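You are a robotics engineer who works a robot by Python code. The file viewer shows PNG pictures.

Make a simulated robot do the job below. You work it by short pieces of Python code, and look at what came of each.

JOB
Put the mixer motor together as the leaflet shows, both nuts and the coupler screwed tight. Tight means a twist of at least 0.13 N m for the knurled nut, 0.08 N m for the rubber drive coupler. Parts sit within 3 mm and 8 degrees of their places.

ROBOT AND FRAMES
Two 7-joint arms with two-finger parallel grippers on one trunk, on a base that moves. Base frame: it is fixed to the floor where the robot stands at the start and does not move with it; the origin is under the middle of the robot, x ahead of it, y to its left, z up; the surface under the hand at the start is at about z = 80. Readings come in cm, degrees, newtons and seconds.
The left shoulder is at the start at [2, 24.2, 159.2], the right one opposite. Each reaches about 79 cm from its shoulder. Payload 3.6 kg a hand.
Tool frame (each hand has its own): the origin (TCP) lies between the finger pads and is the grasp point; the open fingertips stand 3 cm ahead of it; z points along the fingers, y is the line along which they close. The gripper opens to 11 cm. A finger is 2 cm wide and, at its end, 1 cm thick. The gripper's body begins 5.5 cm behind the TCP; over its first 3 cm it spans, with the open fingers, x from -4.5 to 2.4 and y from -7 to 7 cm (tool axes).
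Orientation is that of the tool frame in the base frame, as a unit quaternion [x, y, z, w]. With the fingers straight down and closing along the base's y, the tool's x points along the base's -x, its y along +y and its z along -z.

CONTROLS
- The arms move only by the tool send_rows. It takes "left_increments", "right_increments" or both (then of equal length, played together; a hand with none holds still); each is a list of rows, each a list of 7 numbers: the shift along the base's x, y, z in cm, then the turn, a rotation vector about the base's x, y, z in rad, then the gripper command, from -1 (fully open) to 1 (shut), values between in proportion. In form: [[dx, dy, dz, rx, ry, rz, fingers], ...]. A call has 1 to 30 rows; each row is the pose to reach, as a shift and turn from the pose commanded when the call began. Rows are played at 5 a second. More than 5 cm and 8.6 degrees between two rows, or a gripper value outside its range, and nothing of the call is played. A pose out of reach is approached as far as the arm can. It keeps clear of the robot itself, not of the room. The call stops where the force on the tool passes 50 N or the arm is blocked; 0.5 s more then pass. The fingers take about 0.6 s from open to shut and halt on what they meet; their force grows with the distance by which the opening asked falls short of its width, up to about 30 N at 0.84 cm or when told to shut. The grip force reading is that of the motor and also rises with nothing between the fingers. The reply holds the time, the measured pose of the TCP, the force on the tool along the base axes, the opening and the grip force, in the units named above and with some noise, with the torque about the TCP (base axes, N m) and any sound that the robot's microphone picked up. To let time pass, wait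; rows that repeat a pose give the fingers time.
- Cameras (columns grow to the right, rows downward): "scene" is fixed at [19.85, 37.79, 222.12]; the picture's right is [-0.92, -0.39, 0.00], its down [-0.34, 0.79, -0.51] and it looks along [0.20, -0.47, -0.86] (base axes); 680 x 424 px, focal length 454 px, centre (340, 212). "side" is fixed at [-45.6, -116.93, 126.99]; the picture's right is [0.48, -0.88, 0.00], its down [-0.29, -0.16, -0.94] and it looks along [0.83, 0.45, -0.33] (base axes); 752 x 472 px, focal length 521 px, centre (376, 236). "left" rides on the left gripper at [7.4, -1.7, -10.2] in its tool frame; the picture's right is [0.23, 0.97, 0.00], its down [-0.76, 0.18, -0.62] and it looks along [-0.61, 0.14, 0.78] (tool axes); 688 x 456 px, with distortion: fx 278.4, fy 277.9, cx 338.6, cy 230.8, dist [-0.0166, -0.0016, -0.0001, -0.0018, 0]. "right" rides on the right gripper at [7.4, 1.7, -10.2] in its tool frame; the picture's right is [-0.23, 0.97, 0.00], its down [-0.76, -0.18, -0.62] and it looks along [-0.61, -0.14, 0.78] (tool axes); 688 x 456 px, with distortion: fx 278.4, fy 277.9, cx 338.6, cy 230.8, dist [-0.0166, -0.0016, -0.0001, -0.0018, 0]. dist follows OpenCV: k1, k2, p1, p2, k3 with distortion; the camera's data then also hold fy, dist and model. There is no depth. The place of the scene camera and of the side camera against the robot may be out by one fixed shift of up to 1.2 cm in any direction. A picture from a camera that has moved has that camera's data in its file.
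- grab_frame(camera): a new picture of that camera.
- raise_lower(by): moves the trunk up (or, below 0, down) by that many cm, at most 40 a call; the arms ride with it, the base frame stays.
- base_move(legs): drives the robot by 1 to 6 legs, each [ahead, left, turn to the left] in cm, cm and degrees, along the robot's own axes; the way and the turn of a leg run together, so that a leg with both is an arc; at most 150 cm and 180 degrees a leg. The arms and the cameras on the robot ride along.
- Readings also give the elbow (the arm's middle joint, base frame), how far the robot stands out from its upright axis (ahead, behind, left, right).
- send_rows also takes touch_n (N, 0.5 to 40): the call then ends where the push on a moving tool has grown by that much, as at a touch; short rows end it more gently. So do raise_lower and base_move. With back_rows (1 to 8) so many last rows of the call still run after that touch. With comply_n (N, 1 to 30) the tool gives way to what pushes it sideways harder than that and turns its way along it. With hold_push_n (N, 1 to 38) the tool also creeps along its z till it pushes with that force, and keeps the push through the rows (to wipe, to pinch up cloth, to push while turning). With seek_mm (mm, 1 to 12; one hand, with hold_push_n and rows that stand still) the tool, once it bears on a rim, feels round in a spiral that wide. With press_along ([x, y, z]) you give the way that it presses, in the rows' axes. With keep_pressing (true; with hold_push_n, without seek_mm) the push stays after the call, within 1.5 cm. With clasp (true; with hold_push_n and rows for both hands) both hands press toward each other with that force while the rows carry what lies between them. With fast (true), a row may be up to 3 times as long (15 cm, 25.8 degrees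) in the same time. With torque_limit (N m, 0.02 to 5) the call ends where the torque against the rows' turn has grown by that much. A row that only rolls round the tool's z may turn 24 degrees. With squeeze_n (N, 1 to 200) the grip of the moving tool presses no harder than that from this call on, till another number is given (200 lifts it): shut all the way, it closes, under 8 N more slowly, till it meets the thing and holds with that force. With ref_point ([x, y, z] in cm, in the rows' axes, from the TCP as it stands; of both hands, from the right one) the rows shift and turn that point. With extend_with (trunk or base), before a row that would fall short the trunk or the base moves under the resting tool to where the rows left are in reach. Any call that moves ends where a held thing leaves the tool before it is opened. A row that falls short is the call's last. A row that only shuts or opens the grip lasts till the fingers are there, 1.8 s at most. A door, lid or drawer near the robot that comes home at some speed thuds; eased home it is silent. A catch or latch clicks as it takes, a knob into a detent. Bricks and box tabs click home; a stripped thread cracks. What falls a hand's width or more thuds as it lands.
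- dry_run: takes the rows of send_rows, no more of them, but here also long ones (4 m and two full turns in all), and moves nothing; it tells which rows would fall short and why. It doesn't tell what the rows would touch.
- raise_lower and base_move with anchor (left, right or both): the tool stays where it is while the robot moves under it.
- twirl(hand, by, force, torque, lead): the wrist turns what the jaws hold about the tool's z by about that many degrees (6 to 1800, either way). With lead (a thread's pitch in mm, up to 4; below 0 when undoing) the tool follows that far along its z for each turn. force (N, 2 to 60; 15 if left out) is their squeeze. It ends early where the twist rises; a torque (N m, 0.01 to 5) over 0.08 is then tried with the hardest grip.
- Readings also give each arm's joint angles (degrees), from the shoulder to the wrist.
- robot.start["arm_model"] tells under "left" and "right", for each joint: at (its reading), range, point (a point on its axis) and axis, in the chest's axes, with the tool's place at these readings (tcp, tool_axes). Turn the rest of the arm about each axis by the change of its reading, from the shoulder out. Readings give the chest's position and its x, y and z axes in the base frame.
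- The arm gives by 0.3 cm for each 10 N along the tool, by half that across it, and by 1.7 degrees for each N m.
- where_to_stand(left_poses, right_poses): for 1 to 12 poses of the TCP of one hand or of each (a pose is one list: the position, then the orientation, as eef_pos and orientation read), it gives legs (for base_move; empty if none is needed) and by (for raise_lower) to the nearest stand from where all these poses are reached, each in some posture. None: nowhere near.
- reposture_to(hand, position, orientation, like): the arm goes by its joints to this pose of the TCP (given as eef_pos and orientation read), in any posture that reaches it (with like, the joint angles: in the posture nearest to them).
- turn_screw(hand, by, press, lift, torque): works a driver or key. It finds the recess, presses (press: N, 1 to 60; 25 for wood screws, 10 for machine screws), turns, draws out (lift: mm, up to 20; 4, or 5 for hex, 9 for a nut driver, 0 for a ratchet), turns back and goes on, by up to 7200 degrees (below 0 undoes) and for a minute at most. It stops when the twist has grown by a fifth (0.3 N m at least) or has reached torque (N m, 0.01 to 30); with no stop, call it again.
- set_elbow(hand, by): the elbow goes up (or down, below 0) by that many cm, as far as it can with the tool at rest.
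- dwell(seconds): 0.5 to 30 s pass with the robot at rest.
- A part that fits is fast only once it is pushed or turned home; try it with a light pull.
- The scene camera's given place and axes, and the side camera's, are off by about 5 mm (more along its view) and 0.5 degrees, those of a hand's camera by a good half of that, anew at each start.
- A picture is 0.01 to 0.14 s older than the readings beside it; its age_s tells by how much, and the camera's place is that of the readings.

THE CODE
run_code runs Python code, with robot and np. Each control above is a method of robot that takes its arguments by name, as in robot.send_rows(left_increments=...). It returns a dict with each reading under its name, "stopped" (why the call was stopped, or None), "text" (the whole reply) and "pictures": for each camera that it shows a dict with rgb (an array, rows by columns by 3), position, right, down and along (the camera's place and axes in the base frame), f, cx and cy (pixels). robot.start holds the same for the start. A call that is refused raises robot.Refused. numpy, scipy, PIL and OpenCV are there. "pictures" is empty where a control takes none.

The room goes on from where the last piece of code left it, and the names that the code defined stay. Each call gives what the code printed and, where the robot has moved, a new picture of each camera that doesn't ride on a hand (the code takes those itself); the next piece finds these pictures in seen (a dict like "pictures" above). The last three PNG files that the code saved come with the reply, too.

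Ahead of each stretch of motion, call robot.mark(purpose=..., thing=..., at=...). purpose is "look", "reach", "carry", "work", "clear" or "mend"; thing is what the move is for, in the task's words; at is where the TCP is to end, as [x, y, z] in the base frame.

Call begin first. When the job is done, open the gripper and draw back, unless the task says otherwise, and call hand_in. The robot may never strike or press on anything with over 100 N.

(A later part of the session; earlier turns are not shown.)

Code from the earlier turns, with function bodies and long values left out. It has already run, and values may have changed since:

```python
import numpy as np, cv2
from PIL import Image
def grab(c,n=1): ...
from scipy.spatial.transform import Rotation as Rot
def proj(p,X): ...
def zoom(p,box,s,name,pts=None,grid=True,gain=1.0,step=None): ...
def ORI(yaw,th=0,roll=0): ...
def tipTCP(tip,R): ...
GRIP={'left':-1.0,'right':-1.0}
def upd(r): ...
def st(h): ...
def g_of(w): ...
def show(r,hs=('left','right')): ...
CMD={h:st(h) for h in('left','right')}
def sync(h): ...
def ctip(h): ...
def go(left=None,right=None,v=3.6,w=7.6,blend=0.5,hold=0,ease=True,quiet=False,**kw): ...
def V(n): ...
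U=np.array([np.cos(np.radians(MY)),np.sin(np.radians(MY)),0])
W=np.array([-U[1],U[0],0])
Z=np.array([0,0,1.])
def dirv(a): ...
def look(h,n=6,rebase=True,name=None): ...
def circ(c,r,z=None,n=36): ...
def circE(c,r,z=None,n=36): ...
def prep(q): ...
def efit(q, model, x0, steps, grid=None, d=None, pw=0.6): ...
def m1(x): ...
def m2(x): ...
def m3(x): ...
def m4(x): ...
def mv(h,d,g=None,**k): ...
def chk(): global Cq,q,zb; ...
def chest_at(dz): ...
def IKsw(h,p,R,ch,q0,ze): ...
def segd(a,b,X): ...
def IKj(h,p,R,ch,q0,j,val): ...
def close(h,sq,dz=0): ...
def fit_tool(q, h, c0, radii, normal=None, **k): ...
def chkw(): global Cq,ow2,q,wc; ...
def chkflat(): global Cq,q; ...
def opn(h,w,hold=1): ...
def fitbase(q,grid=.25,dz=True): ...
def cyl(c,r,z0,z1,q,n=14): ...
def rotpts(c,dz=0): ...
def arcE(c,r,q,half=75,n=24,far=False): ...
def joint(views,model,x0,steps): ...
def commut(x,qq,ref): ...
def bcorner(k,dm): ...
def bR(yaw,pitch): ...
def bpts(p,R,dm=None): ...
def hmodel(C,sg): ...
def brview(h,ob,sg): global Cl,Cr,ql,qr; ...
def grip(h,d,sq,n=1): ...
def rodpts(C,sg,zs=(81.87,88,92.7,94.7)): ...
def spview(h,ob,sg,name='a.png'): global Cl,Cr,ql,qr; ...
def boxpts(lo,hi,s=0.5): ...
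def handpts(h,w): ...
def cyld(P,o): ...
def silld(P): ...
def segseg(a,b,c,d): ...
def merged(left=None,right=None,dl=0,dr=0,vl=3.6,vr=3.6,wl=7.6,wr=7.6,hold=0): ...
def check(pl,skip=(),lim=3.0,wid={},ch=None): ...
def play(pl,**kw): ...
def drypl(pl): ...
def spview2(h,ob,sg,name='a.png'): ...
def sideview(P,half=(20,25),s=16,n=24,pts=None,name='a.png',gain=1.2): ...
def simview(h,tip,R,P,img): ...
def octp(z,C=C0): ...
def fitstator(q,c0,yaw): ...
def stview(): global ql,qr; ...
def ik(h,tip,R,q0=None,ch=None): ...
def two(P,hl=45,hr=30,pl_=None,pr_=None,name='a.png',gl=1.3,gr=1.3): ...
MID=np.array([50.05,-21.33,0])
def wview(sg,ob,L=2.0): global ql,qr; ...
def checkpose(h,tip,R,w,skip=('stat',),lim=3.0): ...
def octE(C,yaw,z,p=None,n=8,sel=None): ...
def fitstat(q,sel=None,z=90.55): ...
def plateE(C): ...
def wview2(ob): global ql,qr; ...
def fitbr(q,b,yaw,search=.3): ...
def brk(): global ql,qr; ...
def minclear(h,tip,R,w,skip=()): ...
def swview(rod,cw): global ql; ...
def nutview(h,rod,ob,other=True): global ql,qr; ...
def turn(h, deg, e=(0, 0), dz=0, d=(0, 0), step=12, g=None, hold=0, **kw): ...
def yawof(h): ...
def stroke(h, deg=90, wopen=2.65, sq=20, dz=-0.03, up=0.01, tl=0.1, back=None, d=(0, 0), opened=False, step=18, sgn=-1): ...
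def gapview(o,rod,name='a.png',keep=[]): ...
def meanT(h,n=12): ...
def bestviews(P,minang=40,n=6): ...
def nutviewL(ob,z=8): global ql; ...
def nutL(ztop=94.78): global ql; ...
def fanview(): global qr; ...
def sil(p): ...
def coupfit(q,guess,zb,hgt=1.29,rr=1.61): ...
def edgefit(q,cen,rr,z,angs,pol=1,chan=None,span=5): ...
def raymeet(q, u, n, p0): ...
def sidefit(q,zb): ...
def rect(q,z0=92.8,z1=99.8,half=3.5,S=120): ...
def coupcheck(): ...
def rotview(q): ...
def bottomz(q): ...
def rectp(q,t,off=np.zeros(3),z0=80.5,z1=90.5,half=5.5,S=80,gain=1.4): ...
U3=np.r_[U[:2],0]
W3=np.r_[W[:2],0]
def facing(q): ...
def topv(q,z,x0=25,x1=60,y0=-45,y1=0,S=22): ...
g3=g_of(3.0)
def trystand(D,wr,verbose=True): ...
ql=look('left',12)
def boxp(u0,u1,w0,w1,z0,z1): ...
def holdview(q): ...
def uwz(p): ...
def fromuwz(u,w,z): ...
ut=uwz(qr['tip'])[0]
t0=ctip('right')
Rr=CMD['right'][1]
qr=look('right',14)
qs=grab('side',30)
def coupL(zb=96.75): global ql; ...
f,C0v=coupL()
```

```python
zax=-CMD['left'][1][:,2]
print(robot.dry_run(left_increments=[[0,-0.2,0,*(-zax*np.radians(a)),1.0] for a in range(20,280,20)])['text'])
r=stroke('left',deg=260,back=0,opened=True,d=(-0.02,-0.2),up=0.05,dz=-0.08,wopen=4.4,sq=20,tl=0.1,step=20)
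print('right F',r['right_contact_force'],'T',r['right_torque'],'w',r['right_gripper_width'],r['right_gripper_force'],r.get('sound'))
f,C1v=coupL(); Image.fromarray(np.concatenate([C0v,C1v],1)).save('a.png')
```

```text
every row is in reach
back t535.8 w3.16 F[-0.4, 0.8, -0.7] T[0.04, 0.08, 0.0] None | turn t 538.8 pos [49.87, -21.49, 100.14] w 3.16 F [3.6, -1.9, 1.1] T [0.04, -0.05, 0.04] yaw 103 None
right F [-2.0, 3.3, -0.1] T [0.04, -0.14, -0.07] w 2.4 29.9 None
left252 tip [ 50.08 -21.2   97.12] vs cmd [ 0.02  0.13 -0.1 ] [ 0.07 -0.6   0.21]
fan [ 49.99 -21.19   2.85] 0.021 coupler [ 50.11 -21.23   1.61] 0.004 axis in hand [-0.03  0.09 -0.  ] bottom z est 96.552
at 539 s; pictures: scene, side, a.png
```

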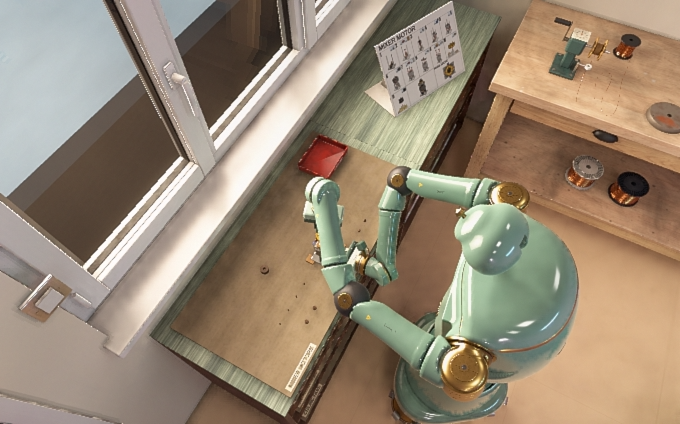

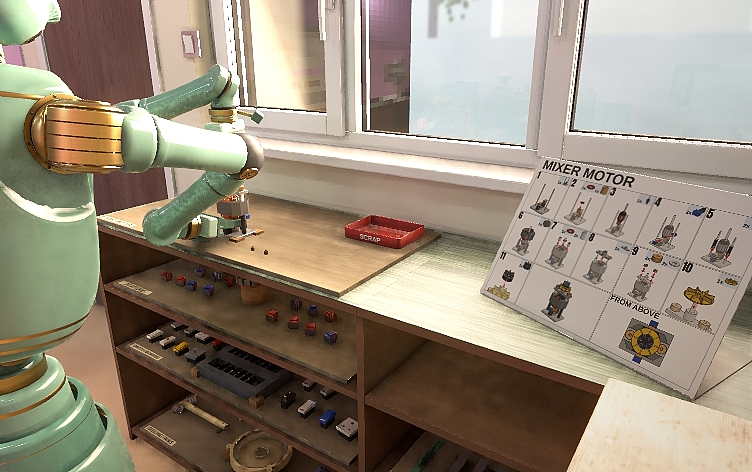

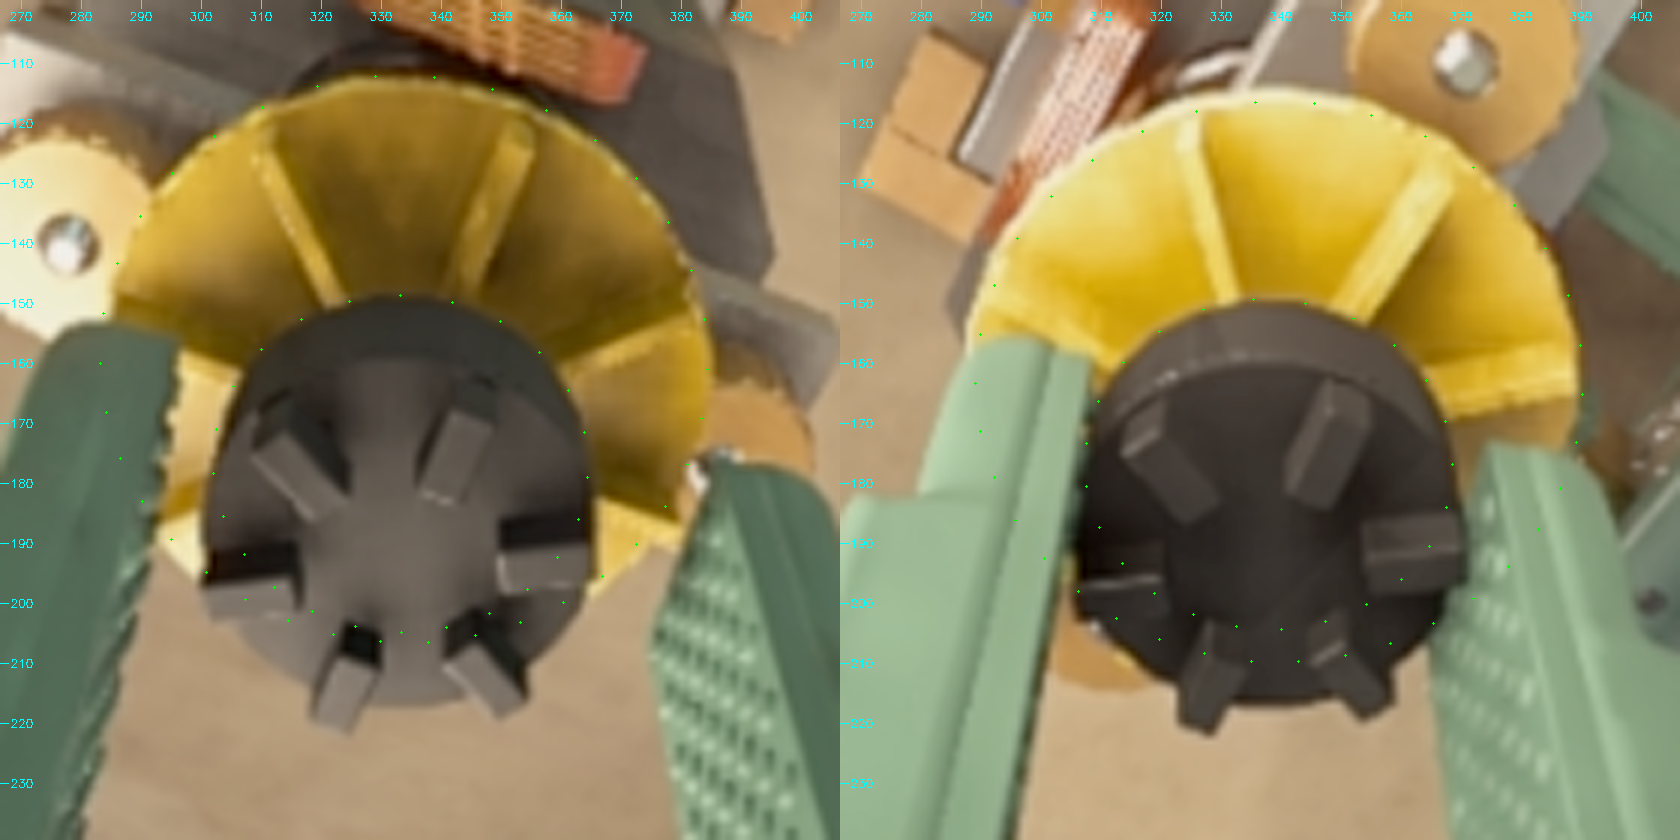

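```python
def swing(h,b,wopen=4.2,d=(0,0),up=0):
    p0,R0=CMD[h]; go_=g_of(wopen); zax=-R0[:,2]; n=int(np.ceil(abs(b)/23.))
    rows=[[0,0,0,0,0,0,go_]]+[[d[0]*k/n,d[1]*k/n,up*k/n,*(zax*np.radians(b)*k/n),go_] for k in range(1,n+1)]
    r=upd(robot.send_rows(**{h+'_increments':rows})); CMD[h]=(p0+np.array(rows[-1][:3]),Rot.from_rotvec(rows[-1][3:6]).as_matrix()@R0); GRIP[h]=go_
    print('swing',r['clock'],r[h+'_eef_pos'],r[h+'_contact_force'],r['stopped']); return r
r=swing('left',260,d=(0.04,0.03),up=0.02)
f,C1v=coupL()
r=stroke('left',deg=260,back=0,opened=True,up=0.0,dz=-0.08,wopen=4.2,sq=20,tl=0.1,step=20)
print('right F',r['right_contact_force'],'T',r['right_torque'],'w',r['right_gripper_width'],r.get('sound'))
if not r['stopped']:
    r=swing('left',260,up=0.02); f,C2v=coupL()
    Image.fromarray(np.concatenate([C0v,C2v],1)).save('a.png')
```

```text
swing 542.7 [50.21, -21.53, 100.25] [1.3, 1.0, -0.1] None
left253 tip [ 50.17 -21.28  97.31] vs cmd [ 0.05 -0.12  0.17] [ 0.61 -0.12  0.27]
fan [ 50.   -21.31   2.81] 0.009 coupler [ 50.12 -21.28   1.63] 0.005 axis in hand [ 0.17 -0.02 -0.  ] bottom z est 96.853
back t543.7 w3.25 F[-0.2, 1.2, 0.7] T[0.03, -0.04, -0.05] None | turn t 546.8 pos [49.99, -21.35, 100.17] w 3.25 F [0.5, 0.3, 1.0] T [-0.05, 0.02, 0.03] yaw 103 None
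right F [-0.1, 2.2, 0.2] T [0.13, -0.11, -0.08] w 2.4 None
swing 550.0 [50.22, -21.38, 100.16] [-0.3, 0.5, 0.7] None
left254 tip [ 50.21 -21.3   97.13] vs cmd [ 0.04 -0.01 -0.12] [-0.13  0.34 -0.02]
fan [ 50.17 -21.28   2.85] 0.01 coupler [ 50.17 -21.27   1.6 ] 0.007 axis in hand [0.04 0.02 0.  ] bottom z est 96.728
at 550 s; pictures: scene, side, a.png
```

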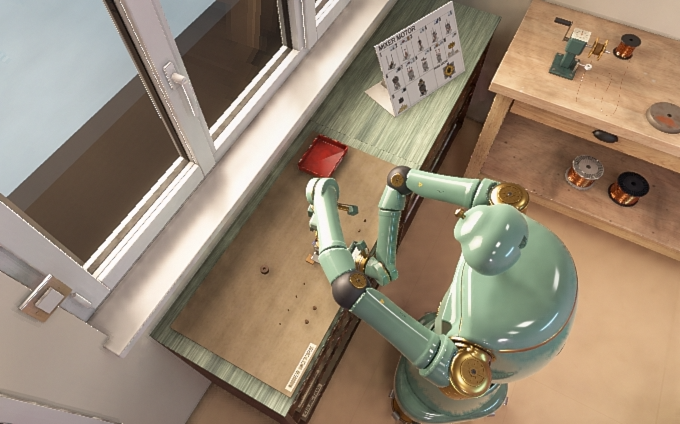

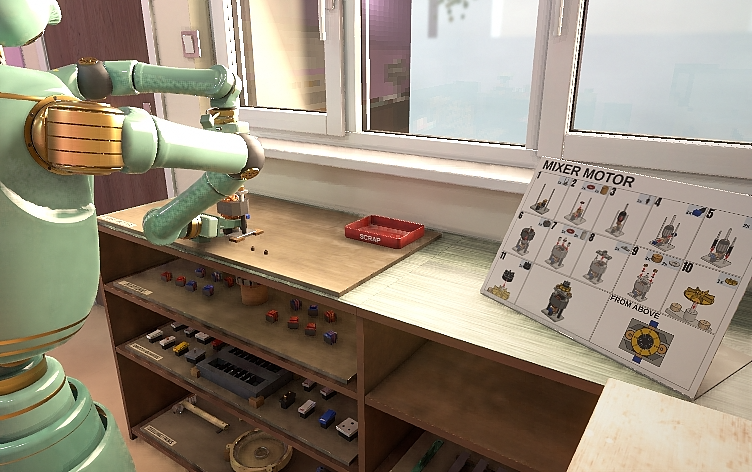

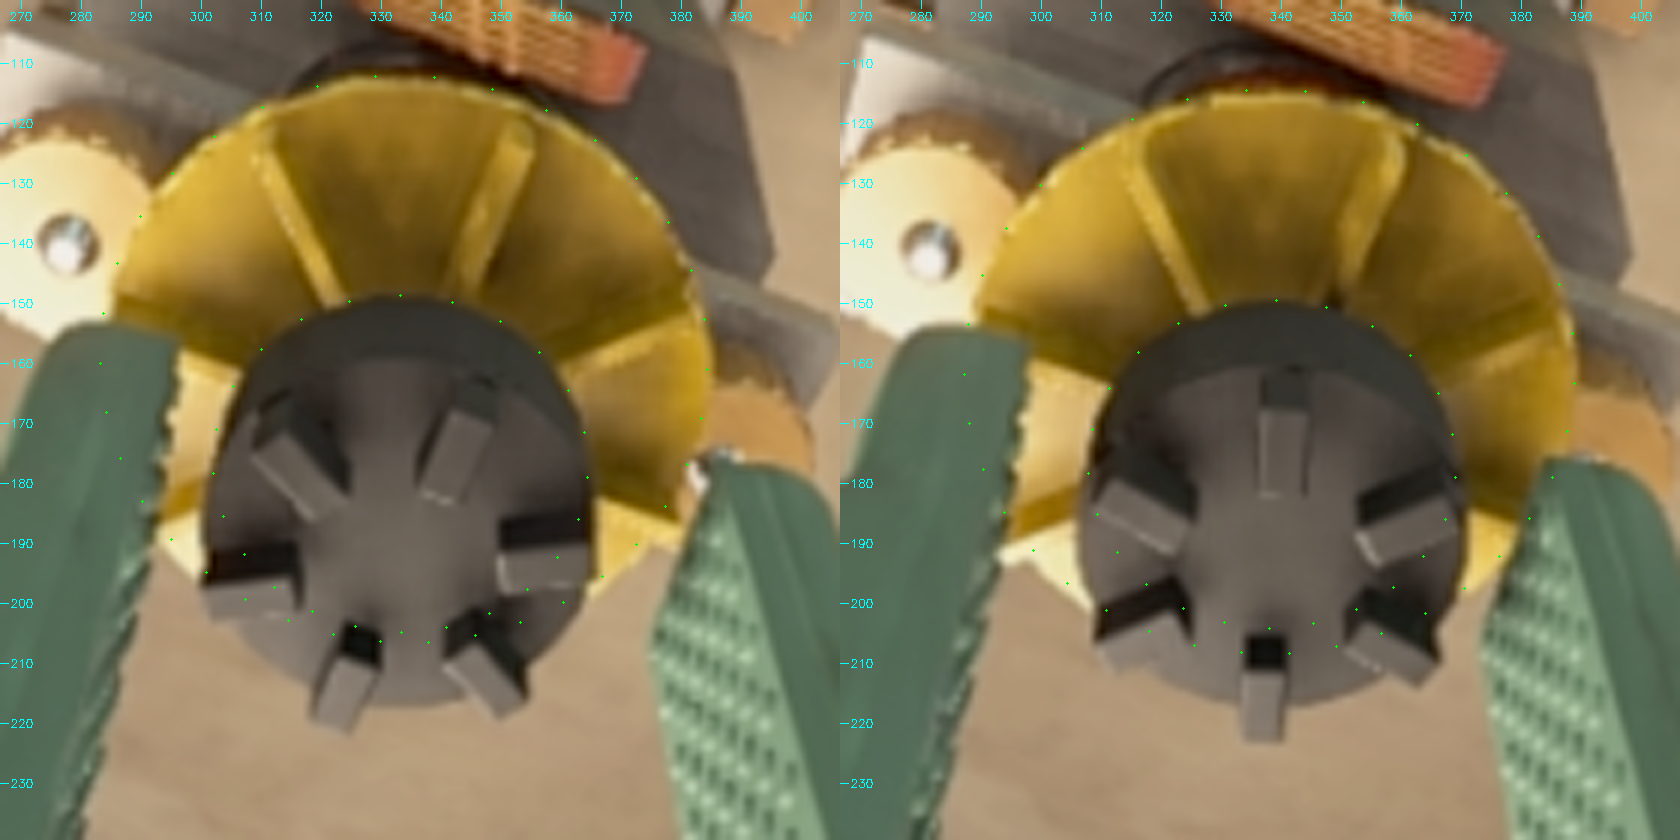

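```python
r=stroke('left',deg=260,back=0,opened=True,up=0.0,dz=-0.10,wopen=4.2,sq=25,tl=0.1,step=16)
print('right F',r['right_contact_force'],'T',r['right_torque'],'w',r['right_gripper_width'],r.get('sound'))
if not r['stopped']:
    r=swing('left',260,up=0.0); f,C3v=coupL()
    r=stroke('left',deg=260,back=0,opened=True,up=0.0,dz=-0.10,wopen=4.2,sq=25,tl=0.1,step=12)
    print('right F',r['right_contact_force'],'T',r['right_torque'],'w',r['right_gripper_width'],r.get('sound'))
f,C4v=coupL(96.5); Image.fromarray(C4v).save('a.png')
```

```text
back t551.3 w3.2 F[0.2, 0.2, -0.1] T[0.06, 0.02, -0.07] None | turn t 555.1 pos [50.22, -21.38, 100.11] w 3.2 F [-0.7, -1.7, -0.4] T [-0.16, 0.07, 0.01] yaw 103 None
right F [-0.3, 4.5, -0.3] T [0.0, -0.01, -0.06] w 2.4 None
swing 558.4 [50.04, -21.22, 100.1] [-0.4, -0.8, 0.1] None
left255 tip [ 49.94 -21.16  97.06] vs cmd [-0.27  0.14  0.03] [-0.08  0.12  0.27]
fan [ 49.94 -21.24   2.87] 0.009 coupler [ 49.85 -21.26   1.6 ] 0.007 axis in hand [ 0.   -0.09 -0.  ] bottom z est 96.556
back t559.3 w3.16 F[-1.9, -3.3, -0.4] T[0.0, 0.0, -0.02] None | turn t 562.5 pos [50.23, -21.42, 100.17] w 3.15 F [0.7, 0.6, -0.4] T [0.0, -0.03, -0.12] yaw -141 stopped in row 14 (left hand): the torque grew by the amount asked; the commanded pose is now the measured one
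right F [0.7, 1.0, -0.6] T [0.01, -0.03, 0.05] w 2.4 None
left256 tip [ 50.02 -21.11  97.04] vs cmd [-0.23  0.28 -0.13] [0.09 0.02 0.08]
fan [ 50.06 -20.98   2.69] 0.018 coupler [ 49.93 -21.16   1.64] 0.004 axis in hand [ 0.12 -0.07  0.  ] bottom z est 96.489
at 562 s; pictures: scene, side, a.png
```

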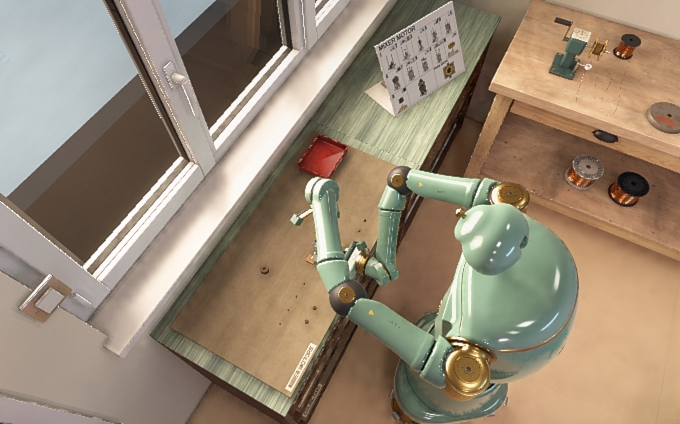

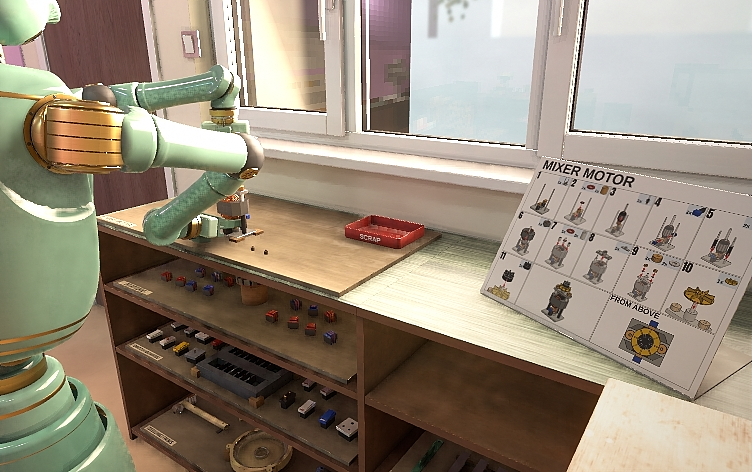

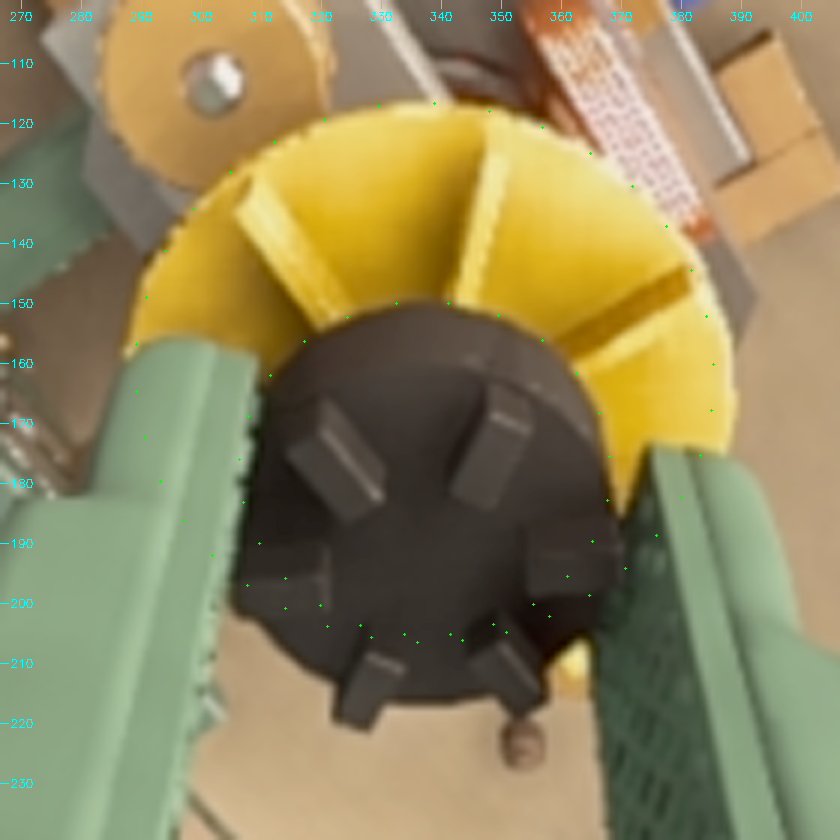

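```python
def axT(r,h):
    p=(np.array(r[h+'_eef_pos'])-np.r_[MID[:2],0])/100; F=np.array(r[h+'_contact_force']); return r[h+'_torque'][2]+p[0]*F[1]-p[1]*F[0]
zax=-CMD['left'][1][:,2]; tot=0
for i in range(6):
    a=4.0 if i==0 else 3.0
    rows=[[0,0,0,*(-zax*np.radians(a*k/2)),1.0] for k in (1,2)]
    r=upd(robot.send_rows(left_increments=rows,torque_limit=0.33 if i==0 else 0.22)); tot+=a
    tl_,tr_=r['left_torque'][2],-axT(r,'right')
    print(tot,r['clock'],'left',tl_,'right',round(tr_,3),r['left_contact_force'],r['right_contact_force'],r['stopped'],r.get('sound'))
    if r['stopped'] or (0.6*tl_+0.4*tr_)>=0.125: break
sync('left'); print(yawof('left'))
f,C5v=coupL(96.5); Image.fromarray(np.concatenate([C4v,C5v],1)).save('a.png')
```

```text
4.0 563.2 left 0.17 right 0.136 [0.3, 0.0, 1.6] [0.7, 2.3, 0.4] None None
-144.36310611985718
left257 tip [ 50.16 -21.2   97.06] vs cmd [-0.11  0.18 -0.11] [ 0.16 -0.13 -0.03]
fan [ 50.11 -21.15   2.77] 0.023 coupler [ 50.11 -21.23   1.6 ] 0.006 axis in hand [-0.01 -0.07  0.  ] bottom z est 96.382
at 563 s; pictures: scene, side, a.png
```

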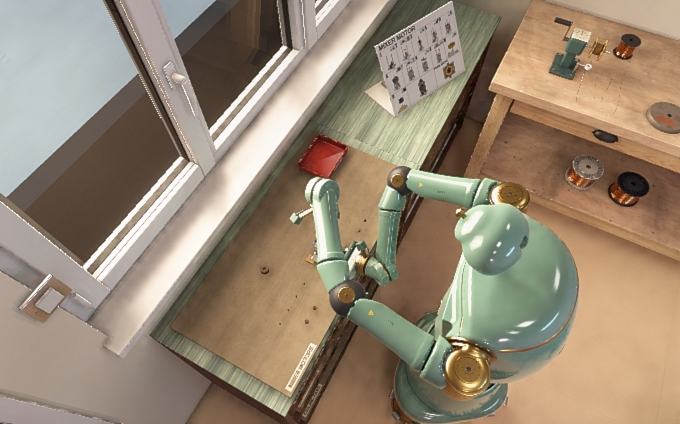

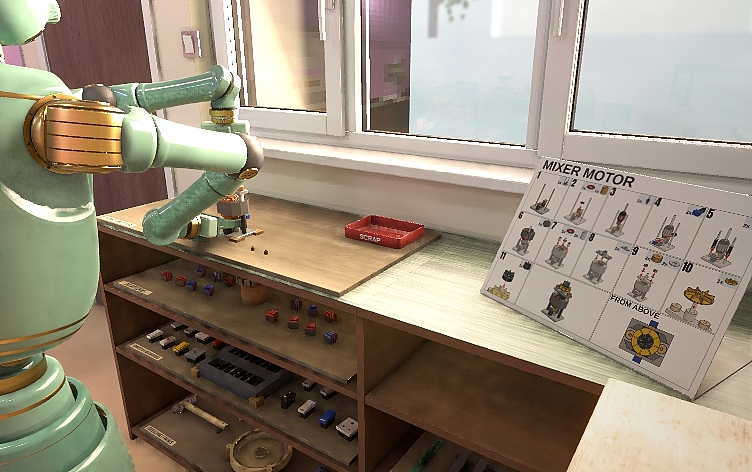

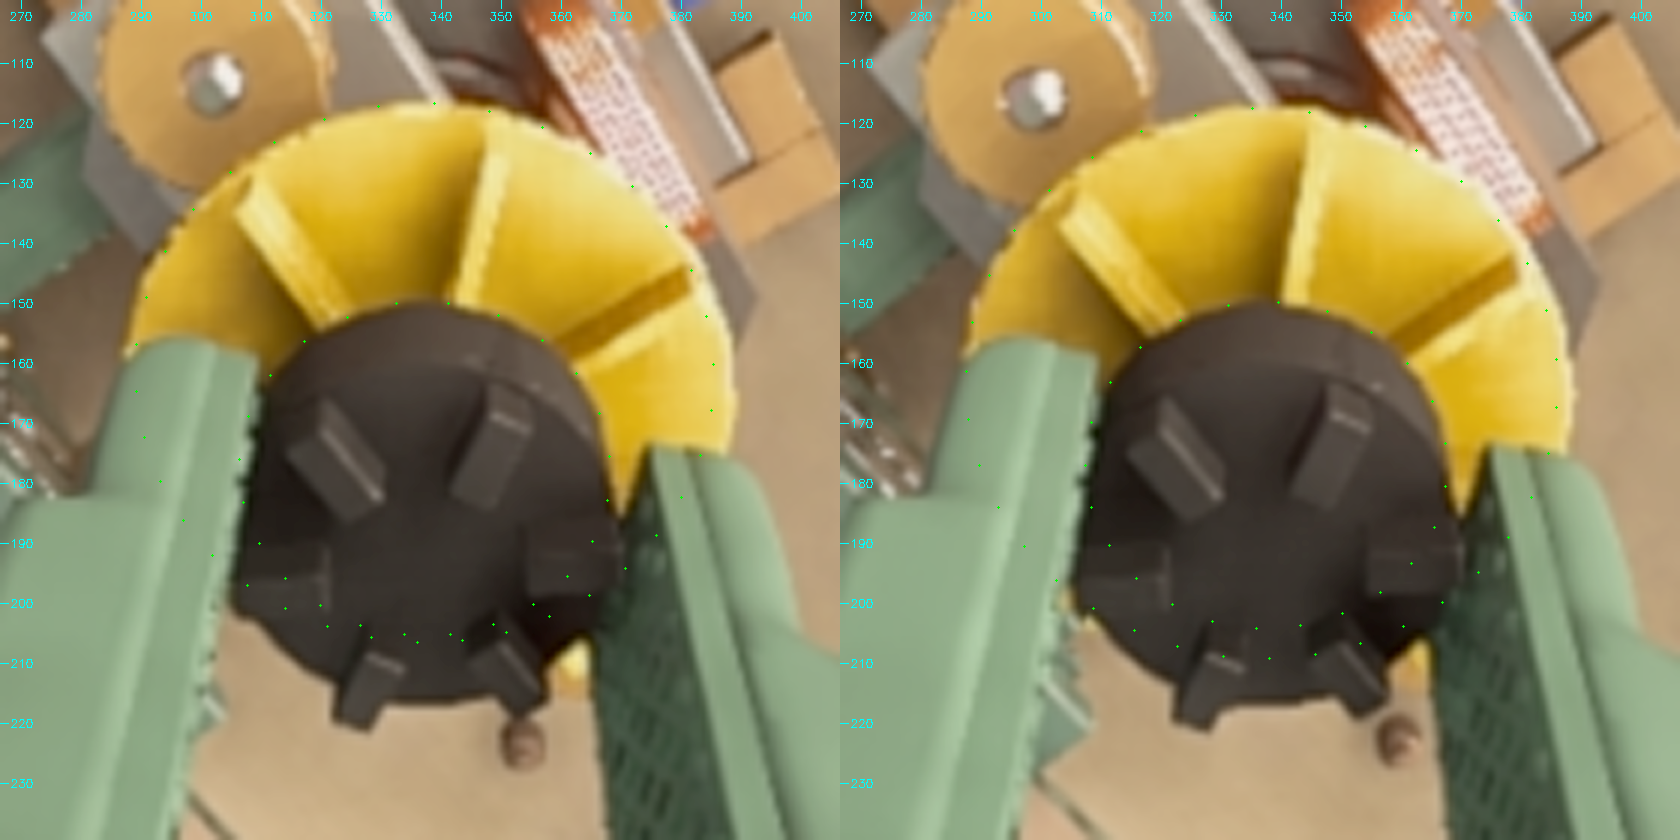

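```python
sync('right'); qr=look('right',10); ql=look('left',6)
t0=ctip('right'); Rr=CMD['right'][1]; print(uwz(t0))
tl=ctip('left'); Rl=CMD['left'][1]
G0_=dict(GRIP); GRIP['left']=g_of(4.6); GRIP['right']=g3
wl=[(tl+[0,0,3.0],Rl,g_of(4.6)),(tl+[-0.5,4,6.0],ORI(-150,3),g_of(5.5)),(np.array([49.,-4.,101.]),ORI(-160,14),g_of(7))]
wr=[(t0-3.0*U3,Rr,g3),(t0-6.0*U3+[0,0,0.25],Rr,g3),(t0-8.5*U3+[0,-1.0,3.0],ORI(172,-70),g_of(4.5)),(t0-10.0*U3+[0,-3.0,6.0],ORI(168,-62),g_of(7))]
pl=merged(wl,wr,vl=2.6,vr=1.0); check(pl,lim=0.8,skip=('stat',)); drypl(pl)
print(np.array([uwz(p+3*R[:,2]) for p,R,g in pl['right']]))
GRIP.update(G0_)
```

```text
right258 tip [ 50.56 -21.26  84.44] vs cmd [-0.06  0.03  0.04] [-0.02 -0.02  0.03]
left259 tip [ 50.16 -21.2   97.06] vs cmd [0. 0. 0.] [ 0.11 -0.09 -0.02]
[ 0.5   0.12 84.44]
17 rows; arm axes [22.1  0. ] hands [7.8 0. ] {('left', 'finger', 'coup'): (0.64, 0), ('right', 'finger', 'rodL'): (0.51, 0), ('right', 'finger', 'rodR'): (0.74, 0), ('right', 'finger', 'br00'): (0.09, 1), ('right', 'finger', 'br01'): (0.1, 0), ('right', 'finger', 'br10'): (-1.09, 1), ('right', 'finger', 'br11'): (-0.96, 0), ('right', 'finger', 'br20'): (-0.89, 0), ('right', 'finger', 'br21'): (-0.85, 0), ('right', 'finger', 'br30'): (0.31, 0), ('right', 'finger', 'br31'): (0.32, 0), ('right', 'finger', 'br40'): (-0.66, 1), ('right', 'finger', 'br41'): (-0.64, 0), ('right', 'finger', 'br50'): (-1.05, 1), ('right', 'finger', 'br51'): (-0.98, 0), ('right', 'finger', 'br60'): (-0.15, 0), ('right', 'finger', 'br61'): (-0.14, 0), ('right', 'finger', 'boss'): (0.33, 0), ('right', 'finger', 'nutA'): (-0.01, 0), ('right', 'finger', 'nutB'): (-0.24, 0), ('right', 'finger', 'fan'): (-1.46, 0), ('right', 'finger', 'blueA'): (0.39, 0), ('right', 'finger', 'coup'): (-0.24, 0)} end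 q {'left': array([ 102.,   20.,  -75.,   67.,  153., -141.,  -54.]), 'right': array([  54.,   18.,  -80.,  129.,   54., -163.,  -27.])}
every row is in reach
[[ 0.27  0.12 84.44]
 [-0.44  0.12 84.44]
 [-1.37  0.12 84.44]
 [-2.31  0.12 84.45]
 [-3.24  0.12 84.5 ]
 [-4.17  0.12 84.58]
 [-5.07  0.1  84.69]
 [-5.8  -0.03 85.08]
 [-6.38 -0.25 85.7 ]
 [-6.95 -0.48 86.34]
 [-7.5  -0.72 86.99]
 [-7.97 -1.04 87.65]
 [-8.31 -1.48 88.35]
 [-8.61 -1.95 89.05]
 [-8.92 -2.41 89.75]
 [-9.15 -2.76 90.27]
 [-9.23 -2.87 90.44]]
at 563 s; pictures: scene, side
```

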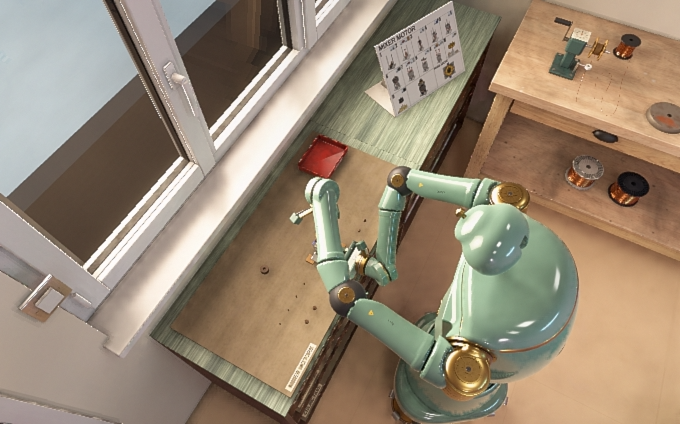

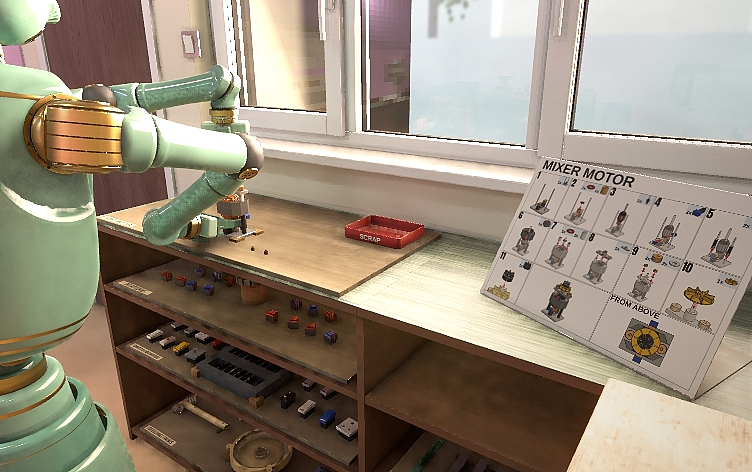

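```python
tE=np.r_[MID[:2]-15*dirv(-118)[:2],99.]; RE=ORI(-118,35)
GRIP['left']=g_of(4.6); GRIP['right']=g3
wl=[(tl+[0,0,2.6],Rl,g_of(4.6)),(tl+[1.5,4,4.6],ORI(-138,8),g_of(5.5)),(tE,RE,g_of(7))]
pl=merged(wl,wr,vl=2.6,vr=1.0); check({'left':pl['left']},lim=1.5,skip=('stat',)); drypl(pl)
robot.mark(purpose='clear',thing='rubber drive coupler and rotor (motor finished)',at=list(np.round(tipTCP(tE,RE),1)))
r=upd(robot.send_rows(left_increments=[[0,0,0,0,0,0,g_of(4.6)]]*2,right_increments=[[0,0,0,0,0,0,1.0],[0,0,0,0,0,0,g3]])); show(r,('left','right'))
ok=not r['stopped'] and np.linalg.norm(r['right_contact_force'])<5 and 2.8<r['right_gripper_width']<3.15
if ok: r=play(pl,touch_n=6); print(r.get('sound'))
ql=look('left',20); qr=look('right',20)
Image.fromarray(ql['rgb'].astype(np.uint8)[::-1,::-1]).resize((1376,912),Image.LANCZOS).save('a.png')
Image.fromarray(qr['rgb'].astype(np.uint8)).resize((1376,912),Image.LANCZOS).save('b.png')
```

```text
17 rows; arm axes [22.  0.] hands [7.6 0. ] {('left', 'finger', 'fan'): (1.4, 0), ('left', 'finger', 'coup'): (0.64, 0), ('left', 'IK', ''): (-0.45, 16)} end q {'left': array([ 101.,   -0.,  -64.,   11.,  147., -131.,  -54.])}
left hand would fall short: row 10, 11, 12, 16, 17 (row 10: the arm is stretched; short by 0.6 cm and 2.0 degrees; the last pose is in reach with the trunk moved by -5.0 cm; with extend_with the robot looks for a place from which the rows are in reach)
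t 564.4 stopped: None
  left tcp [ 50.2  -21.45 100.12] tip [ 50.22 -21.42  97.12] z [ 0.01  0.01 -1.  ] y [ 0.57 -0.82 -0.  ] F [0.5, -0.7, 0.5] T [0.0, 0.01, 0.01] w 4.54 gf 0.0 
     q [100.5, -6.9, -78.1, 53.6, 125.2, -123.9, -42.1] elb [33.1, 1.47, 114.99]
  right tcp [ 47.71 -21.14  85.05] tip [ 50.63 -21.42  84.42] z [ 0.97 -0.09 -0.21] y [-0.1 -1.   0. ] F [-0.2, -0.7, -1.3] T [-0.02, -0.05, 0.0] w 3.0 gf 0.0 
     q [89.9, 7.8, -128.4, 102.5, 43.0, -124.3, -7.2] elb [33.0, -42.45, 106.55]
  | left joints allow a turn about the tool's z of: [150.0, -240.0]
  | right joints allow a turn about the tool's z of: [280.0, -180.0]
t 575.8 stopped: None
  left tcp [ 57.51  -6.29 101.71] tip [56.7  -7.8  99.25] z [-0.27 -0.5  -0.82] y [ 0.88 -0.48  0.  ] F [0.3, -0.9, -0.1] T [-0.03, 0.0, 0.0] w 6.93 gf 0.1 
     q [101.0, -0.2, -60.1, 11.1, 143.5, -132.8, -53.3] elb [33.54, 5.23, 115.67]
  right tcp [ 38.07 -22.99  91.76] tip [ 40.66 -23.54  90.35] z [ 0.86 -0.18 -0.47] y [-0.21 -0.98  0.  ] F [0.6, -0.8, -0.8] T [0.02, -0.01, 0.05] w 6.95 gf 0.0 
     q [55.0, 17.9, -81.1, 128.8, 57.4, -164.9, -23.7] elb [24.14, -47.0, 92.89]
  | left joints allow a turn about the tool's z of: [0.0, 0.0]
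  | right joints allow a turn about the tool's z of: [230.0, -150.0]
  err left [-0.39  0.28  0.25] [ 0.04 -0.3  -0.41]
  err right [ 0.06 -0.18 -0.09] [-0.14  0.07 -0.01]
None
left260 tip [56.61 -7.8  99.24] vs cmd [-0.48  0.29  0.24] [ 0.13 -0.39 -0.28]
right261 tip [ 40.7  -23.39  90.43] vs cmd [ 0.1  -0.03 -0.01] [-0.05  0.03  0.03]
at 576 s; pictures: scene, side, a.png, b.png
```

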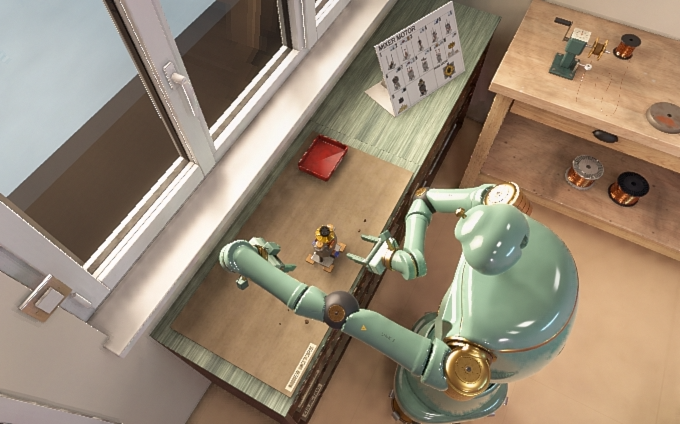

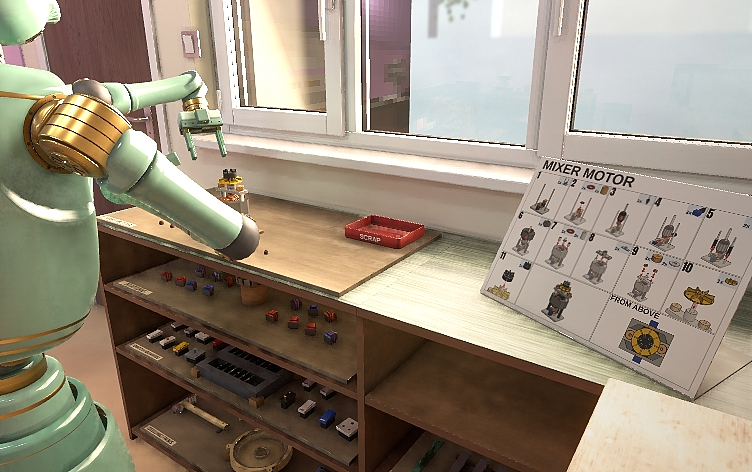

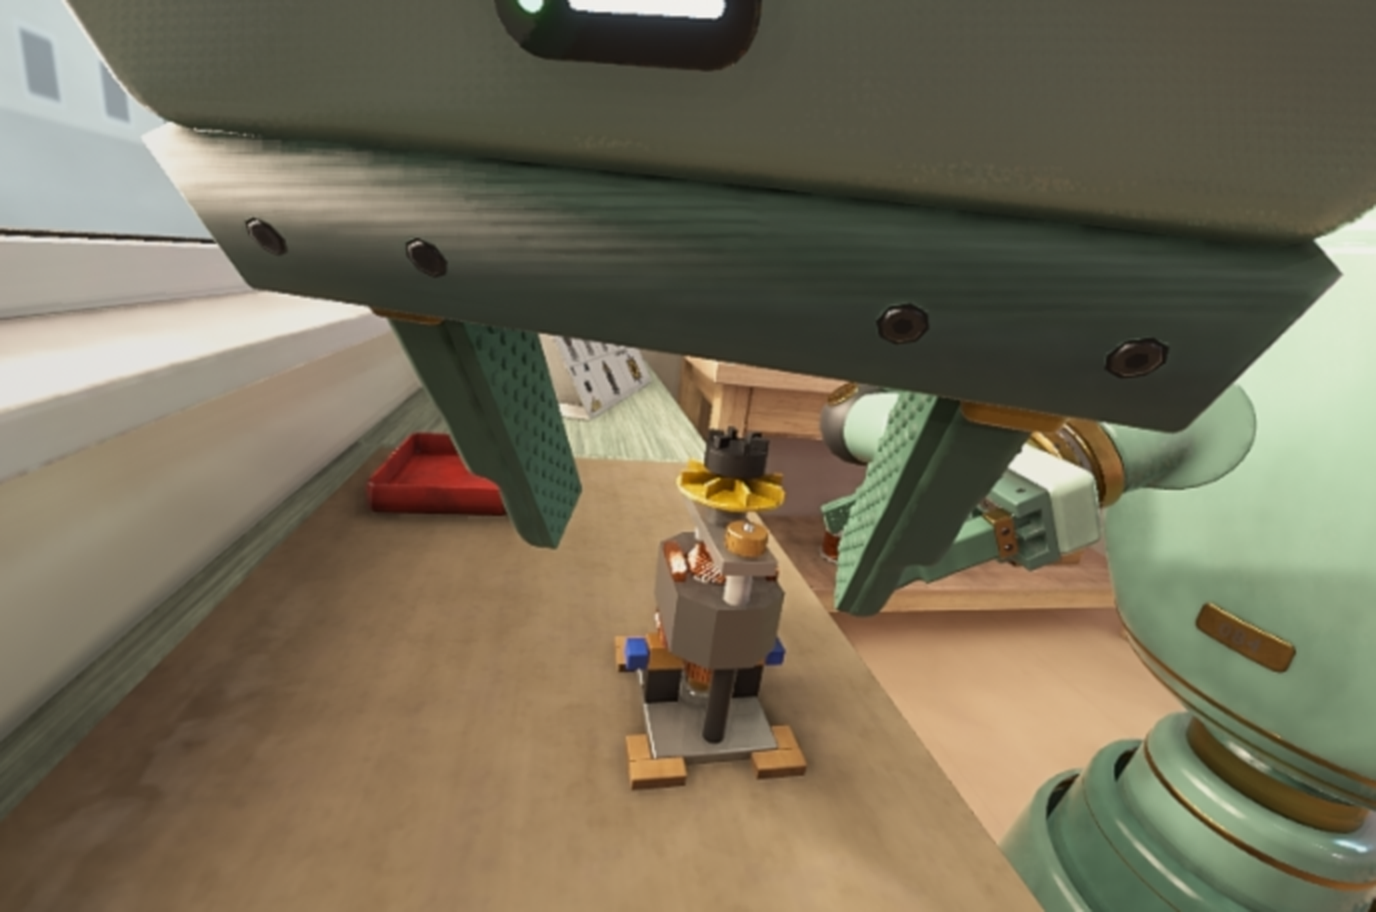

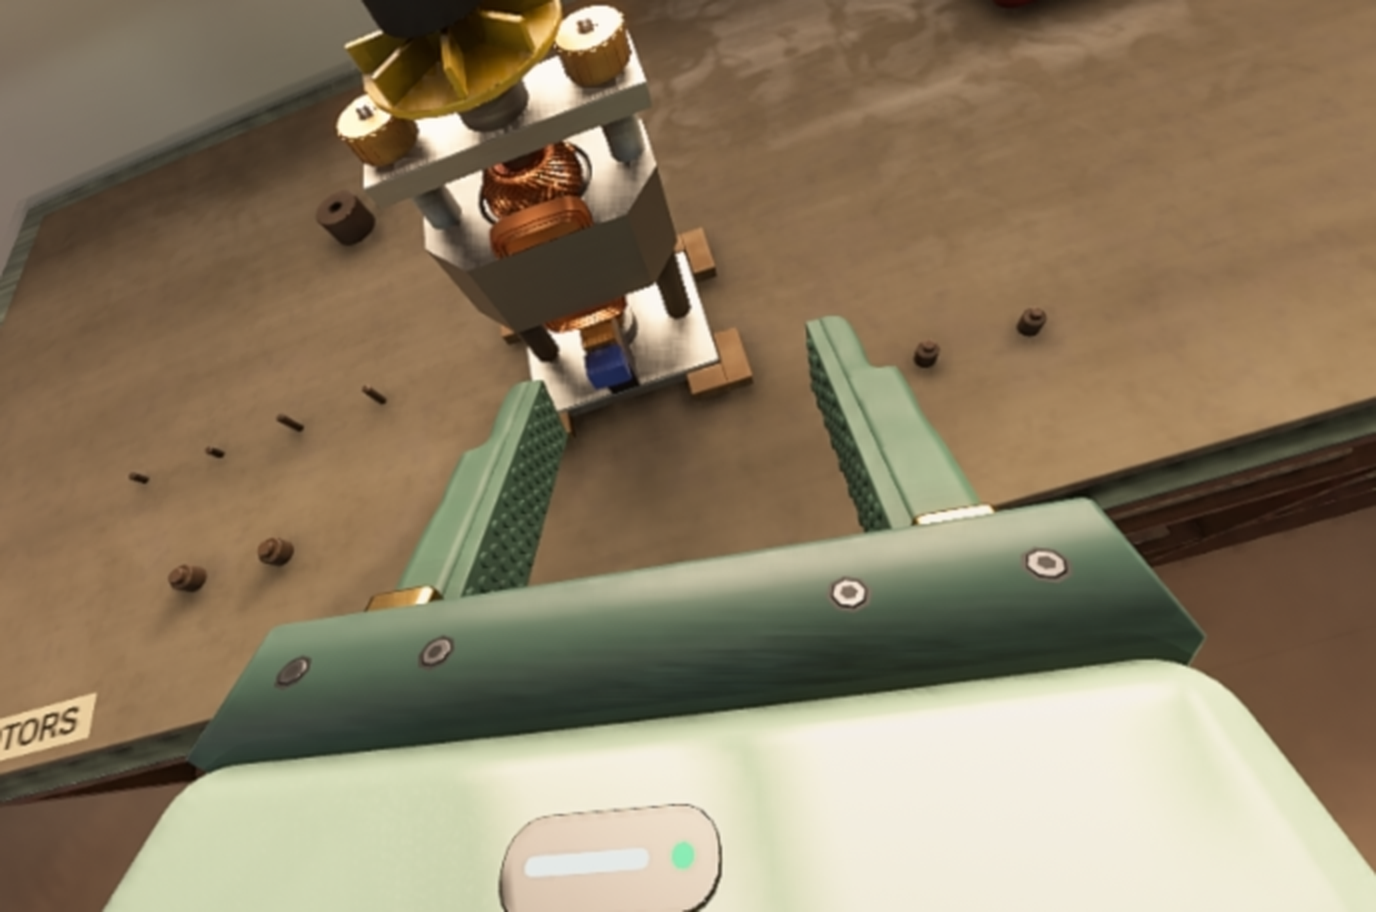

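```python
ql=look('left',30); qr=look('right',30)
A=rectp(ql,facing(ql),z0=79.5,z1=100,half=6.5,S=55,gain=1.4); B=rectp(qr,facing(qr),z0=79.5,z1=100,half=6.5,S=55,gain=1.3)
Image.fromarray(np.concatenate([A,B],1)).save('a.png')
qs=grab('side',40); Image.fromarray(zoom(qs,(205,160,260,210),16,None,gain=1.3)).save('b.png')
s0=robot.start['pictures']['scene']['rgb']; s1=grab('scene',4)['rgb']
Image.fromarray(np.concatenate([np.asarray(s0).astype(np.uint8),np.asarray(s1).astype(np.uint8)],1)).resize((2040,636),Image.LANCZOS).save('c.png')
```

```text
left262 tip [56.61 -7.8  99.24] vs cmd [0. 0. 0.] [ 0.09 -0.27 -0.19]
right263 tip [ 40.7  -23.39  90.43] vs cmd [0. 0. 0.] [-0.03  0.02  0.02]
at 576 s; pictures: a.png, b.png
```

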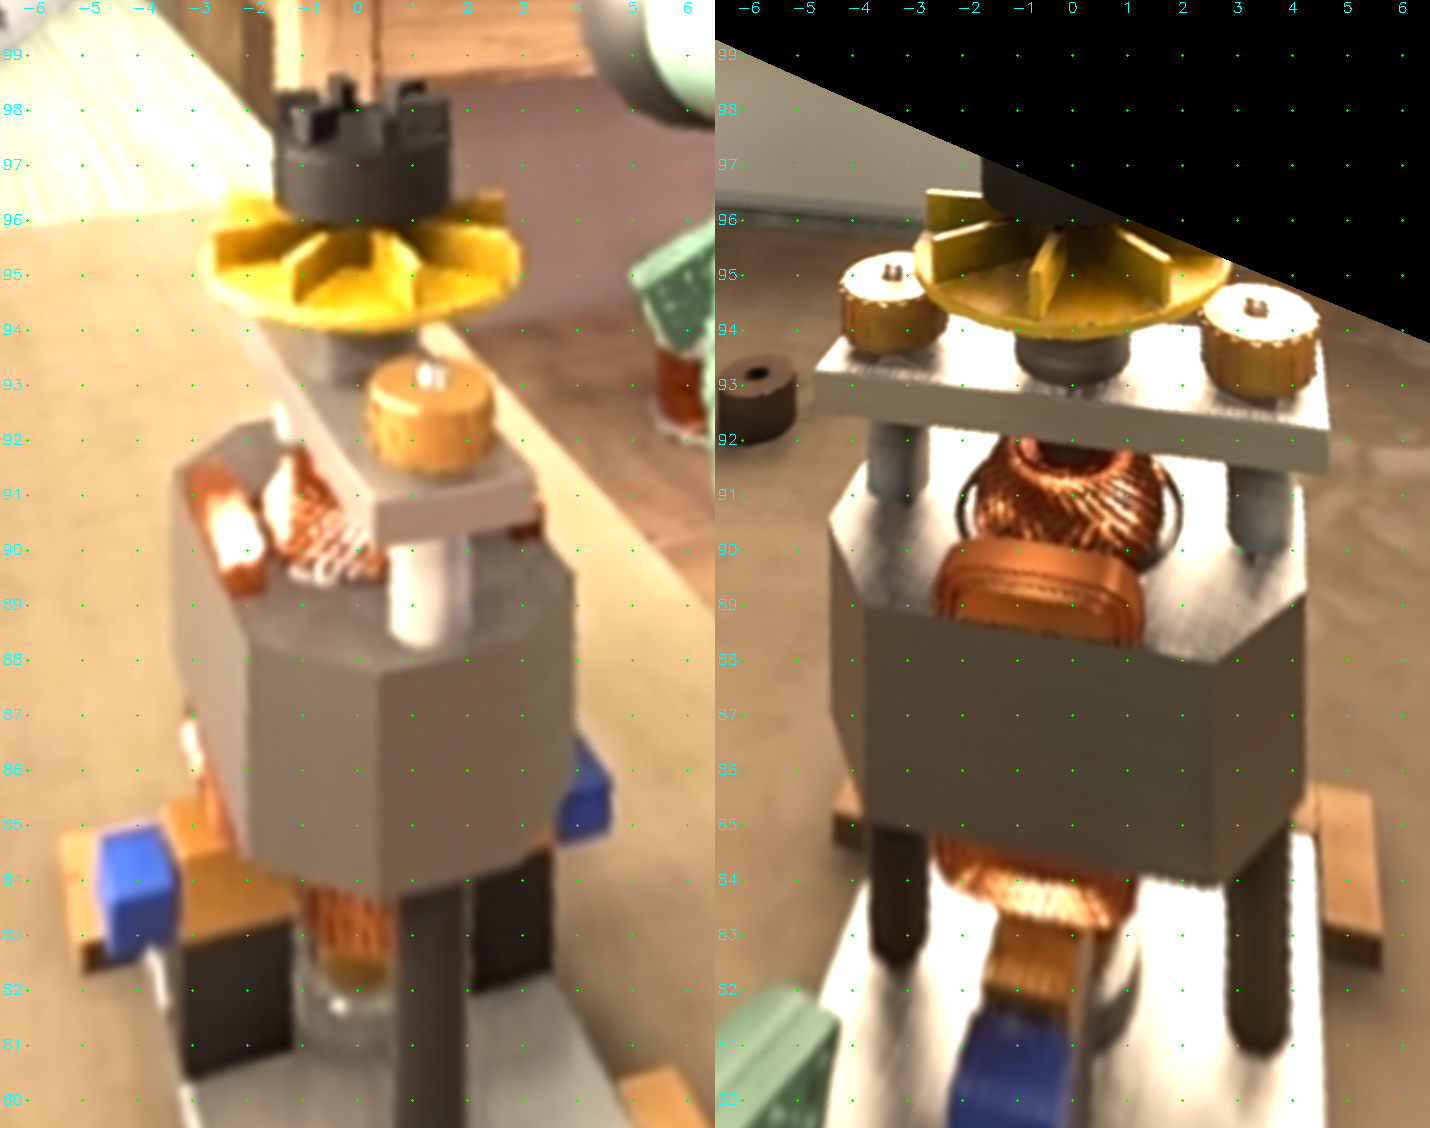

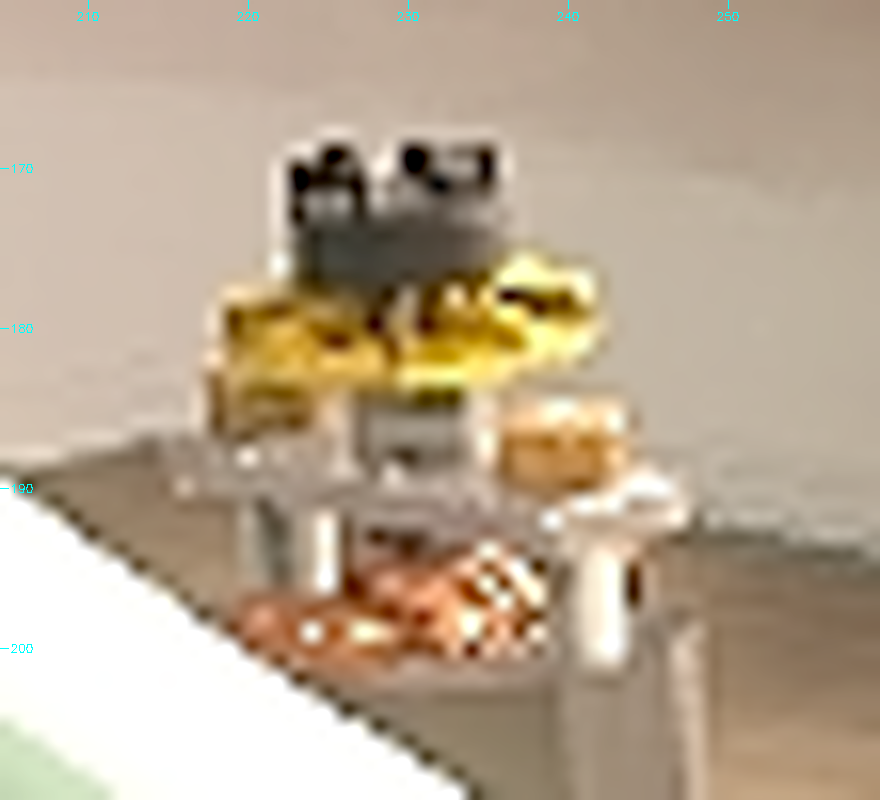

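```python
S_=robot.start['pictures']
top=np.concatenate([np.asarray(S_['scene']['rgb']),np.asarray(grab('scene',4)['rgb'])],1).astype(np.uint8)
Image.fromarray(top).resize((1904,594),Image.LANCZOS).save('cmp_scene.png')
bot=np.concatenate([np.asarray(S_['side']['rgb']),np.asarray(grab('side',4)['rgb'])],1).astype(np.uint8)
Image.fromarray(bot).resize((1904,598),Image.LANCZOS).save('cmp_side.png')
```

```text
at 576 s; pictures: cmp_scene.png, cmp_side.png
```

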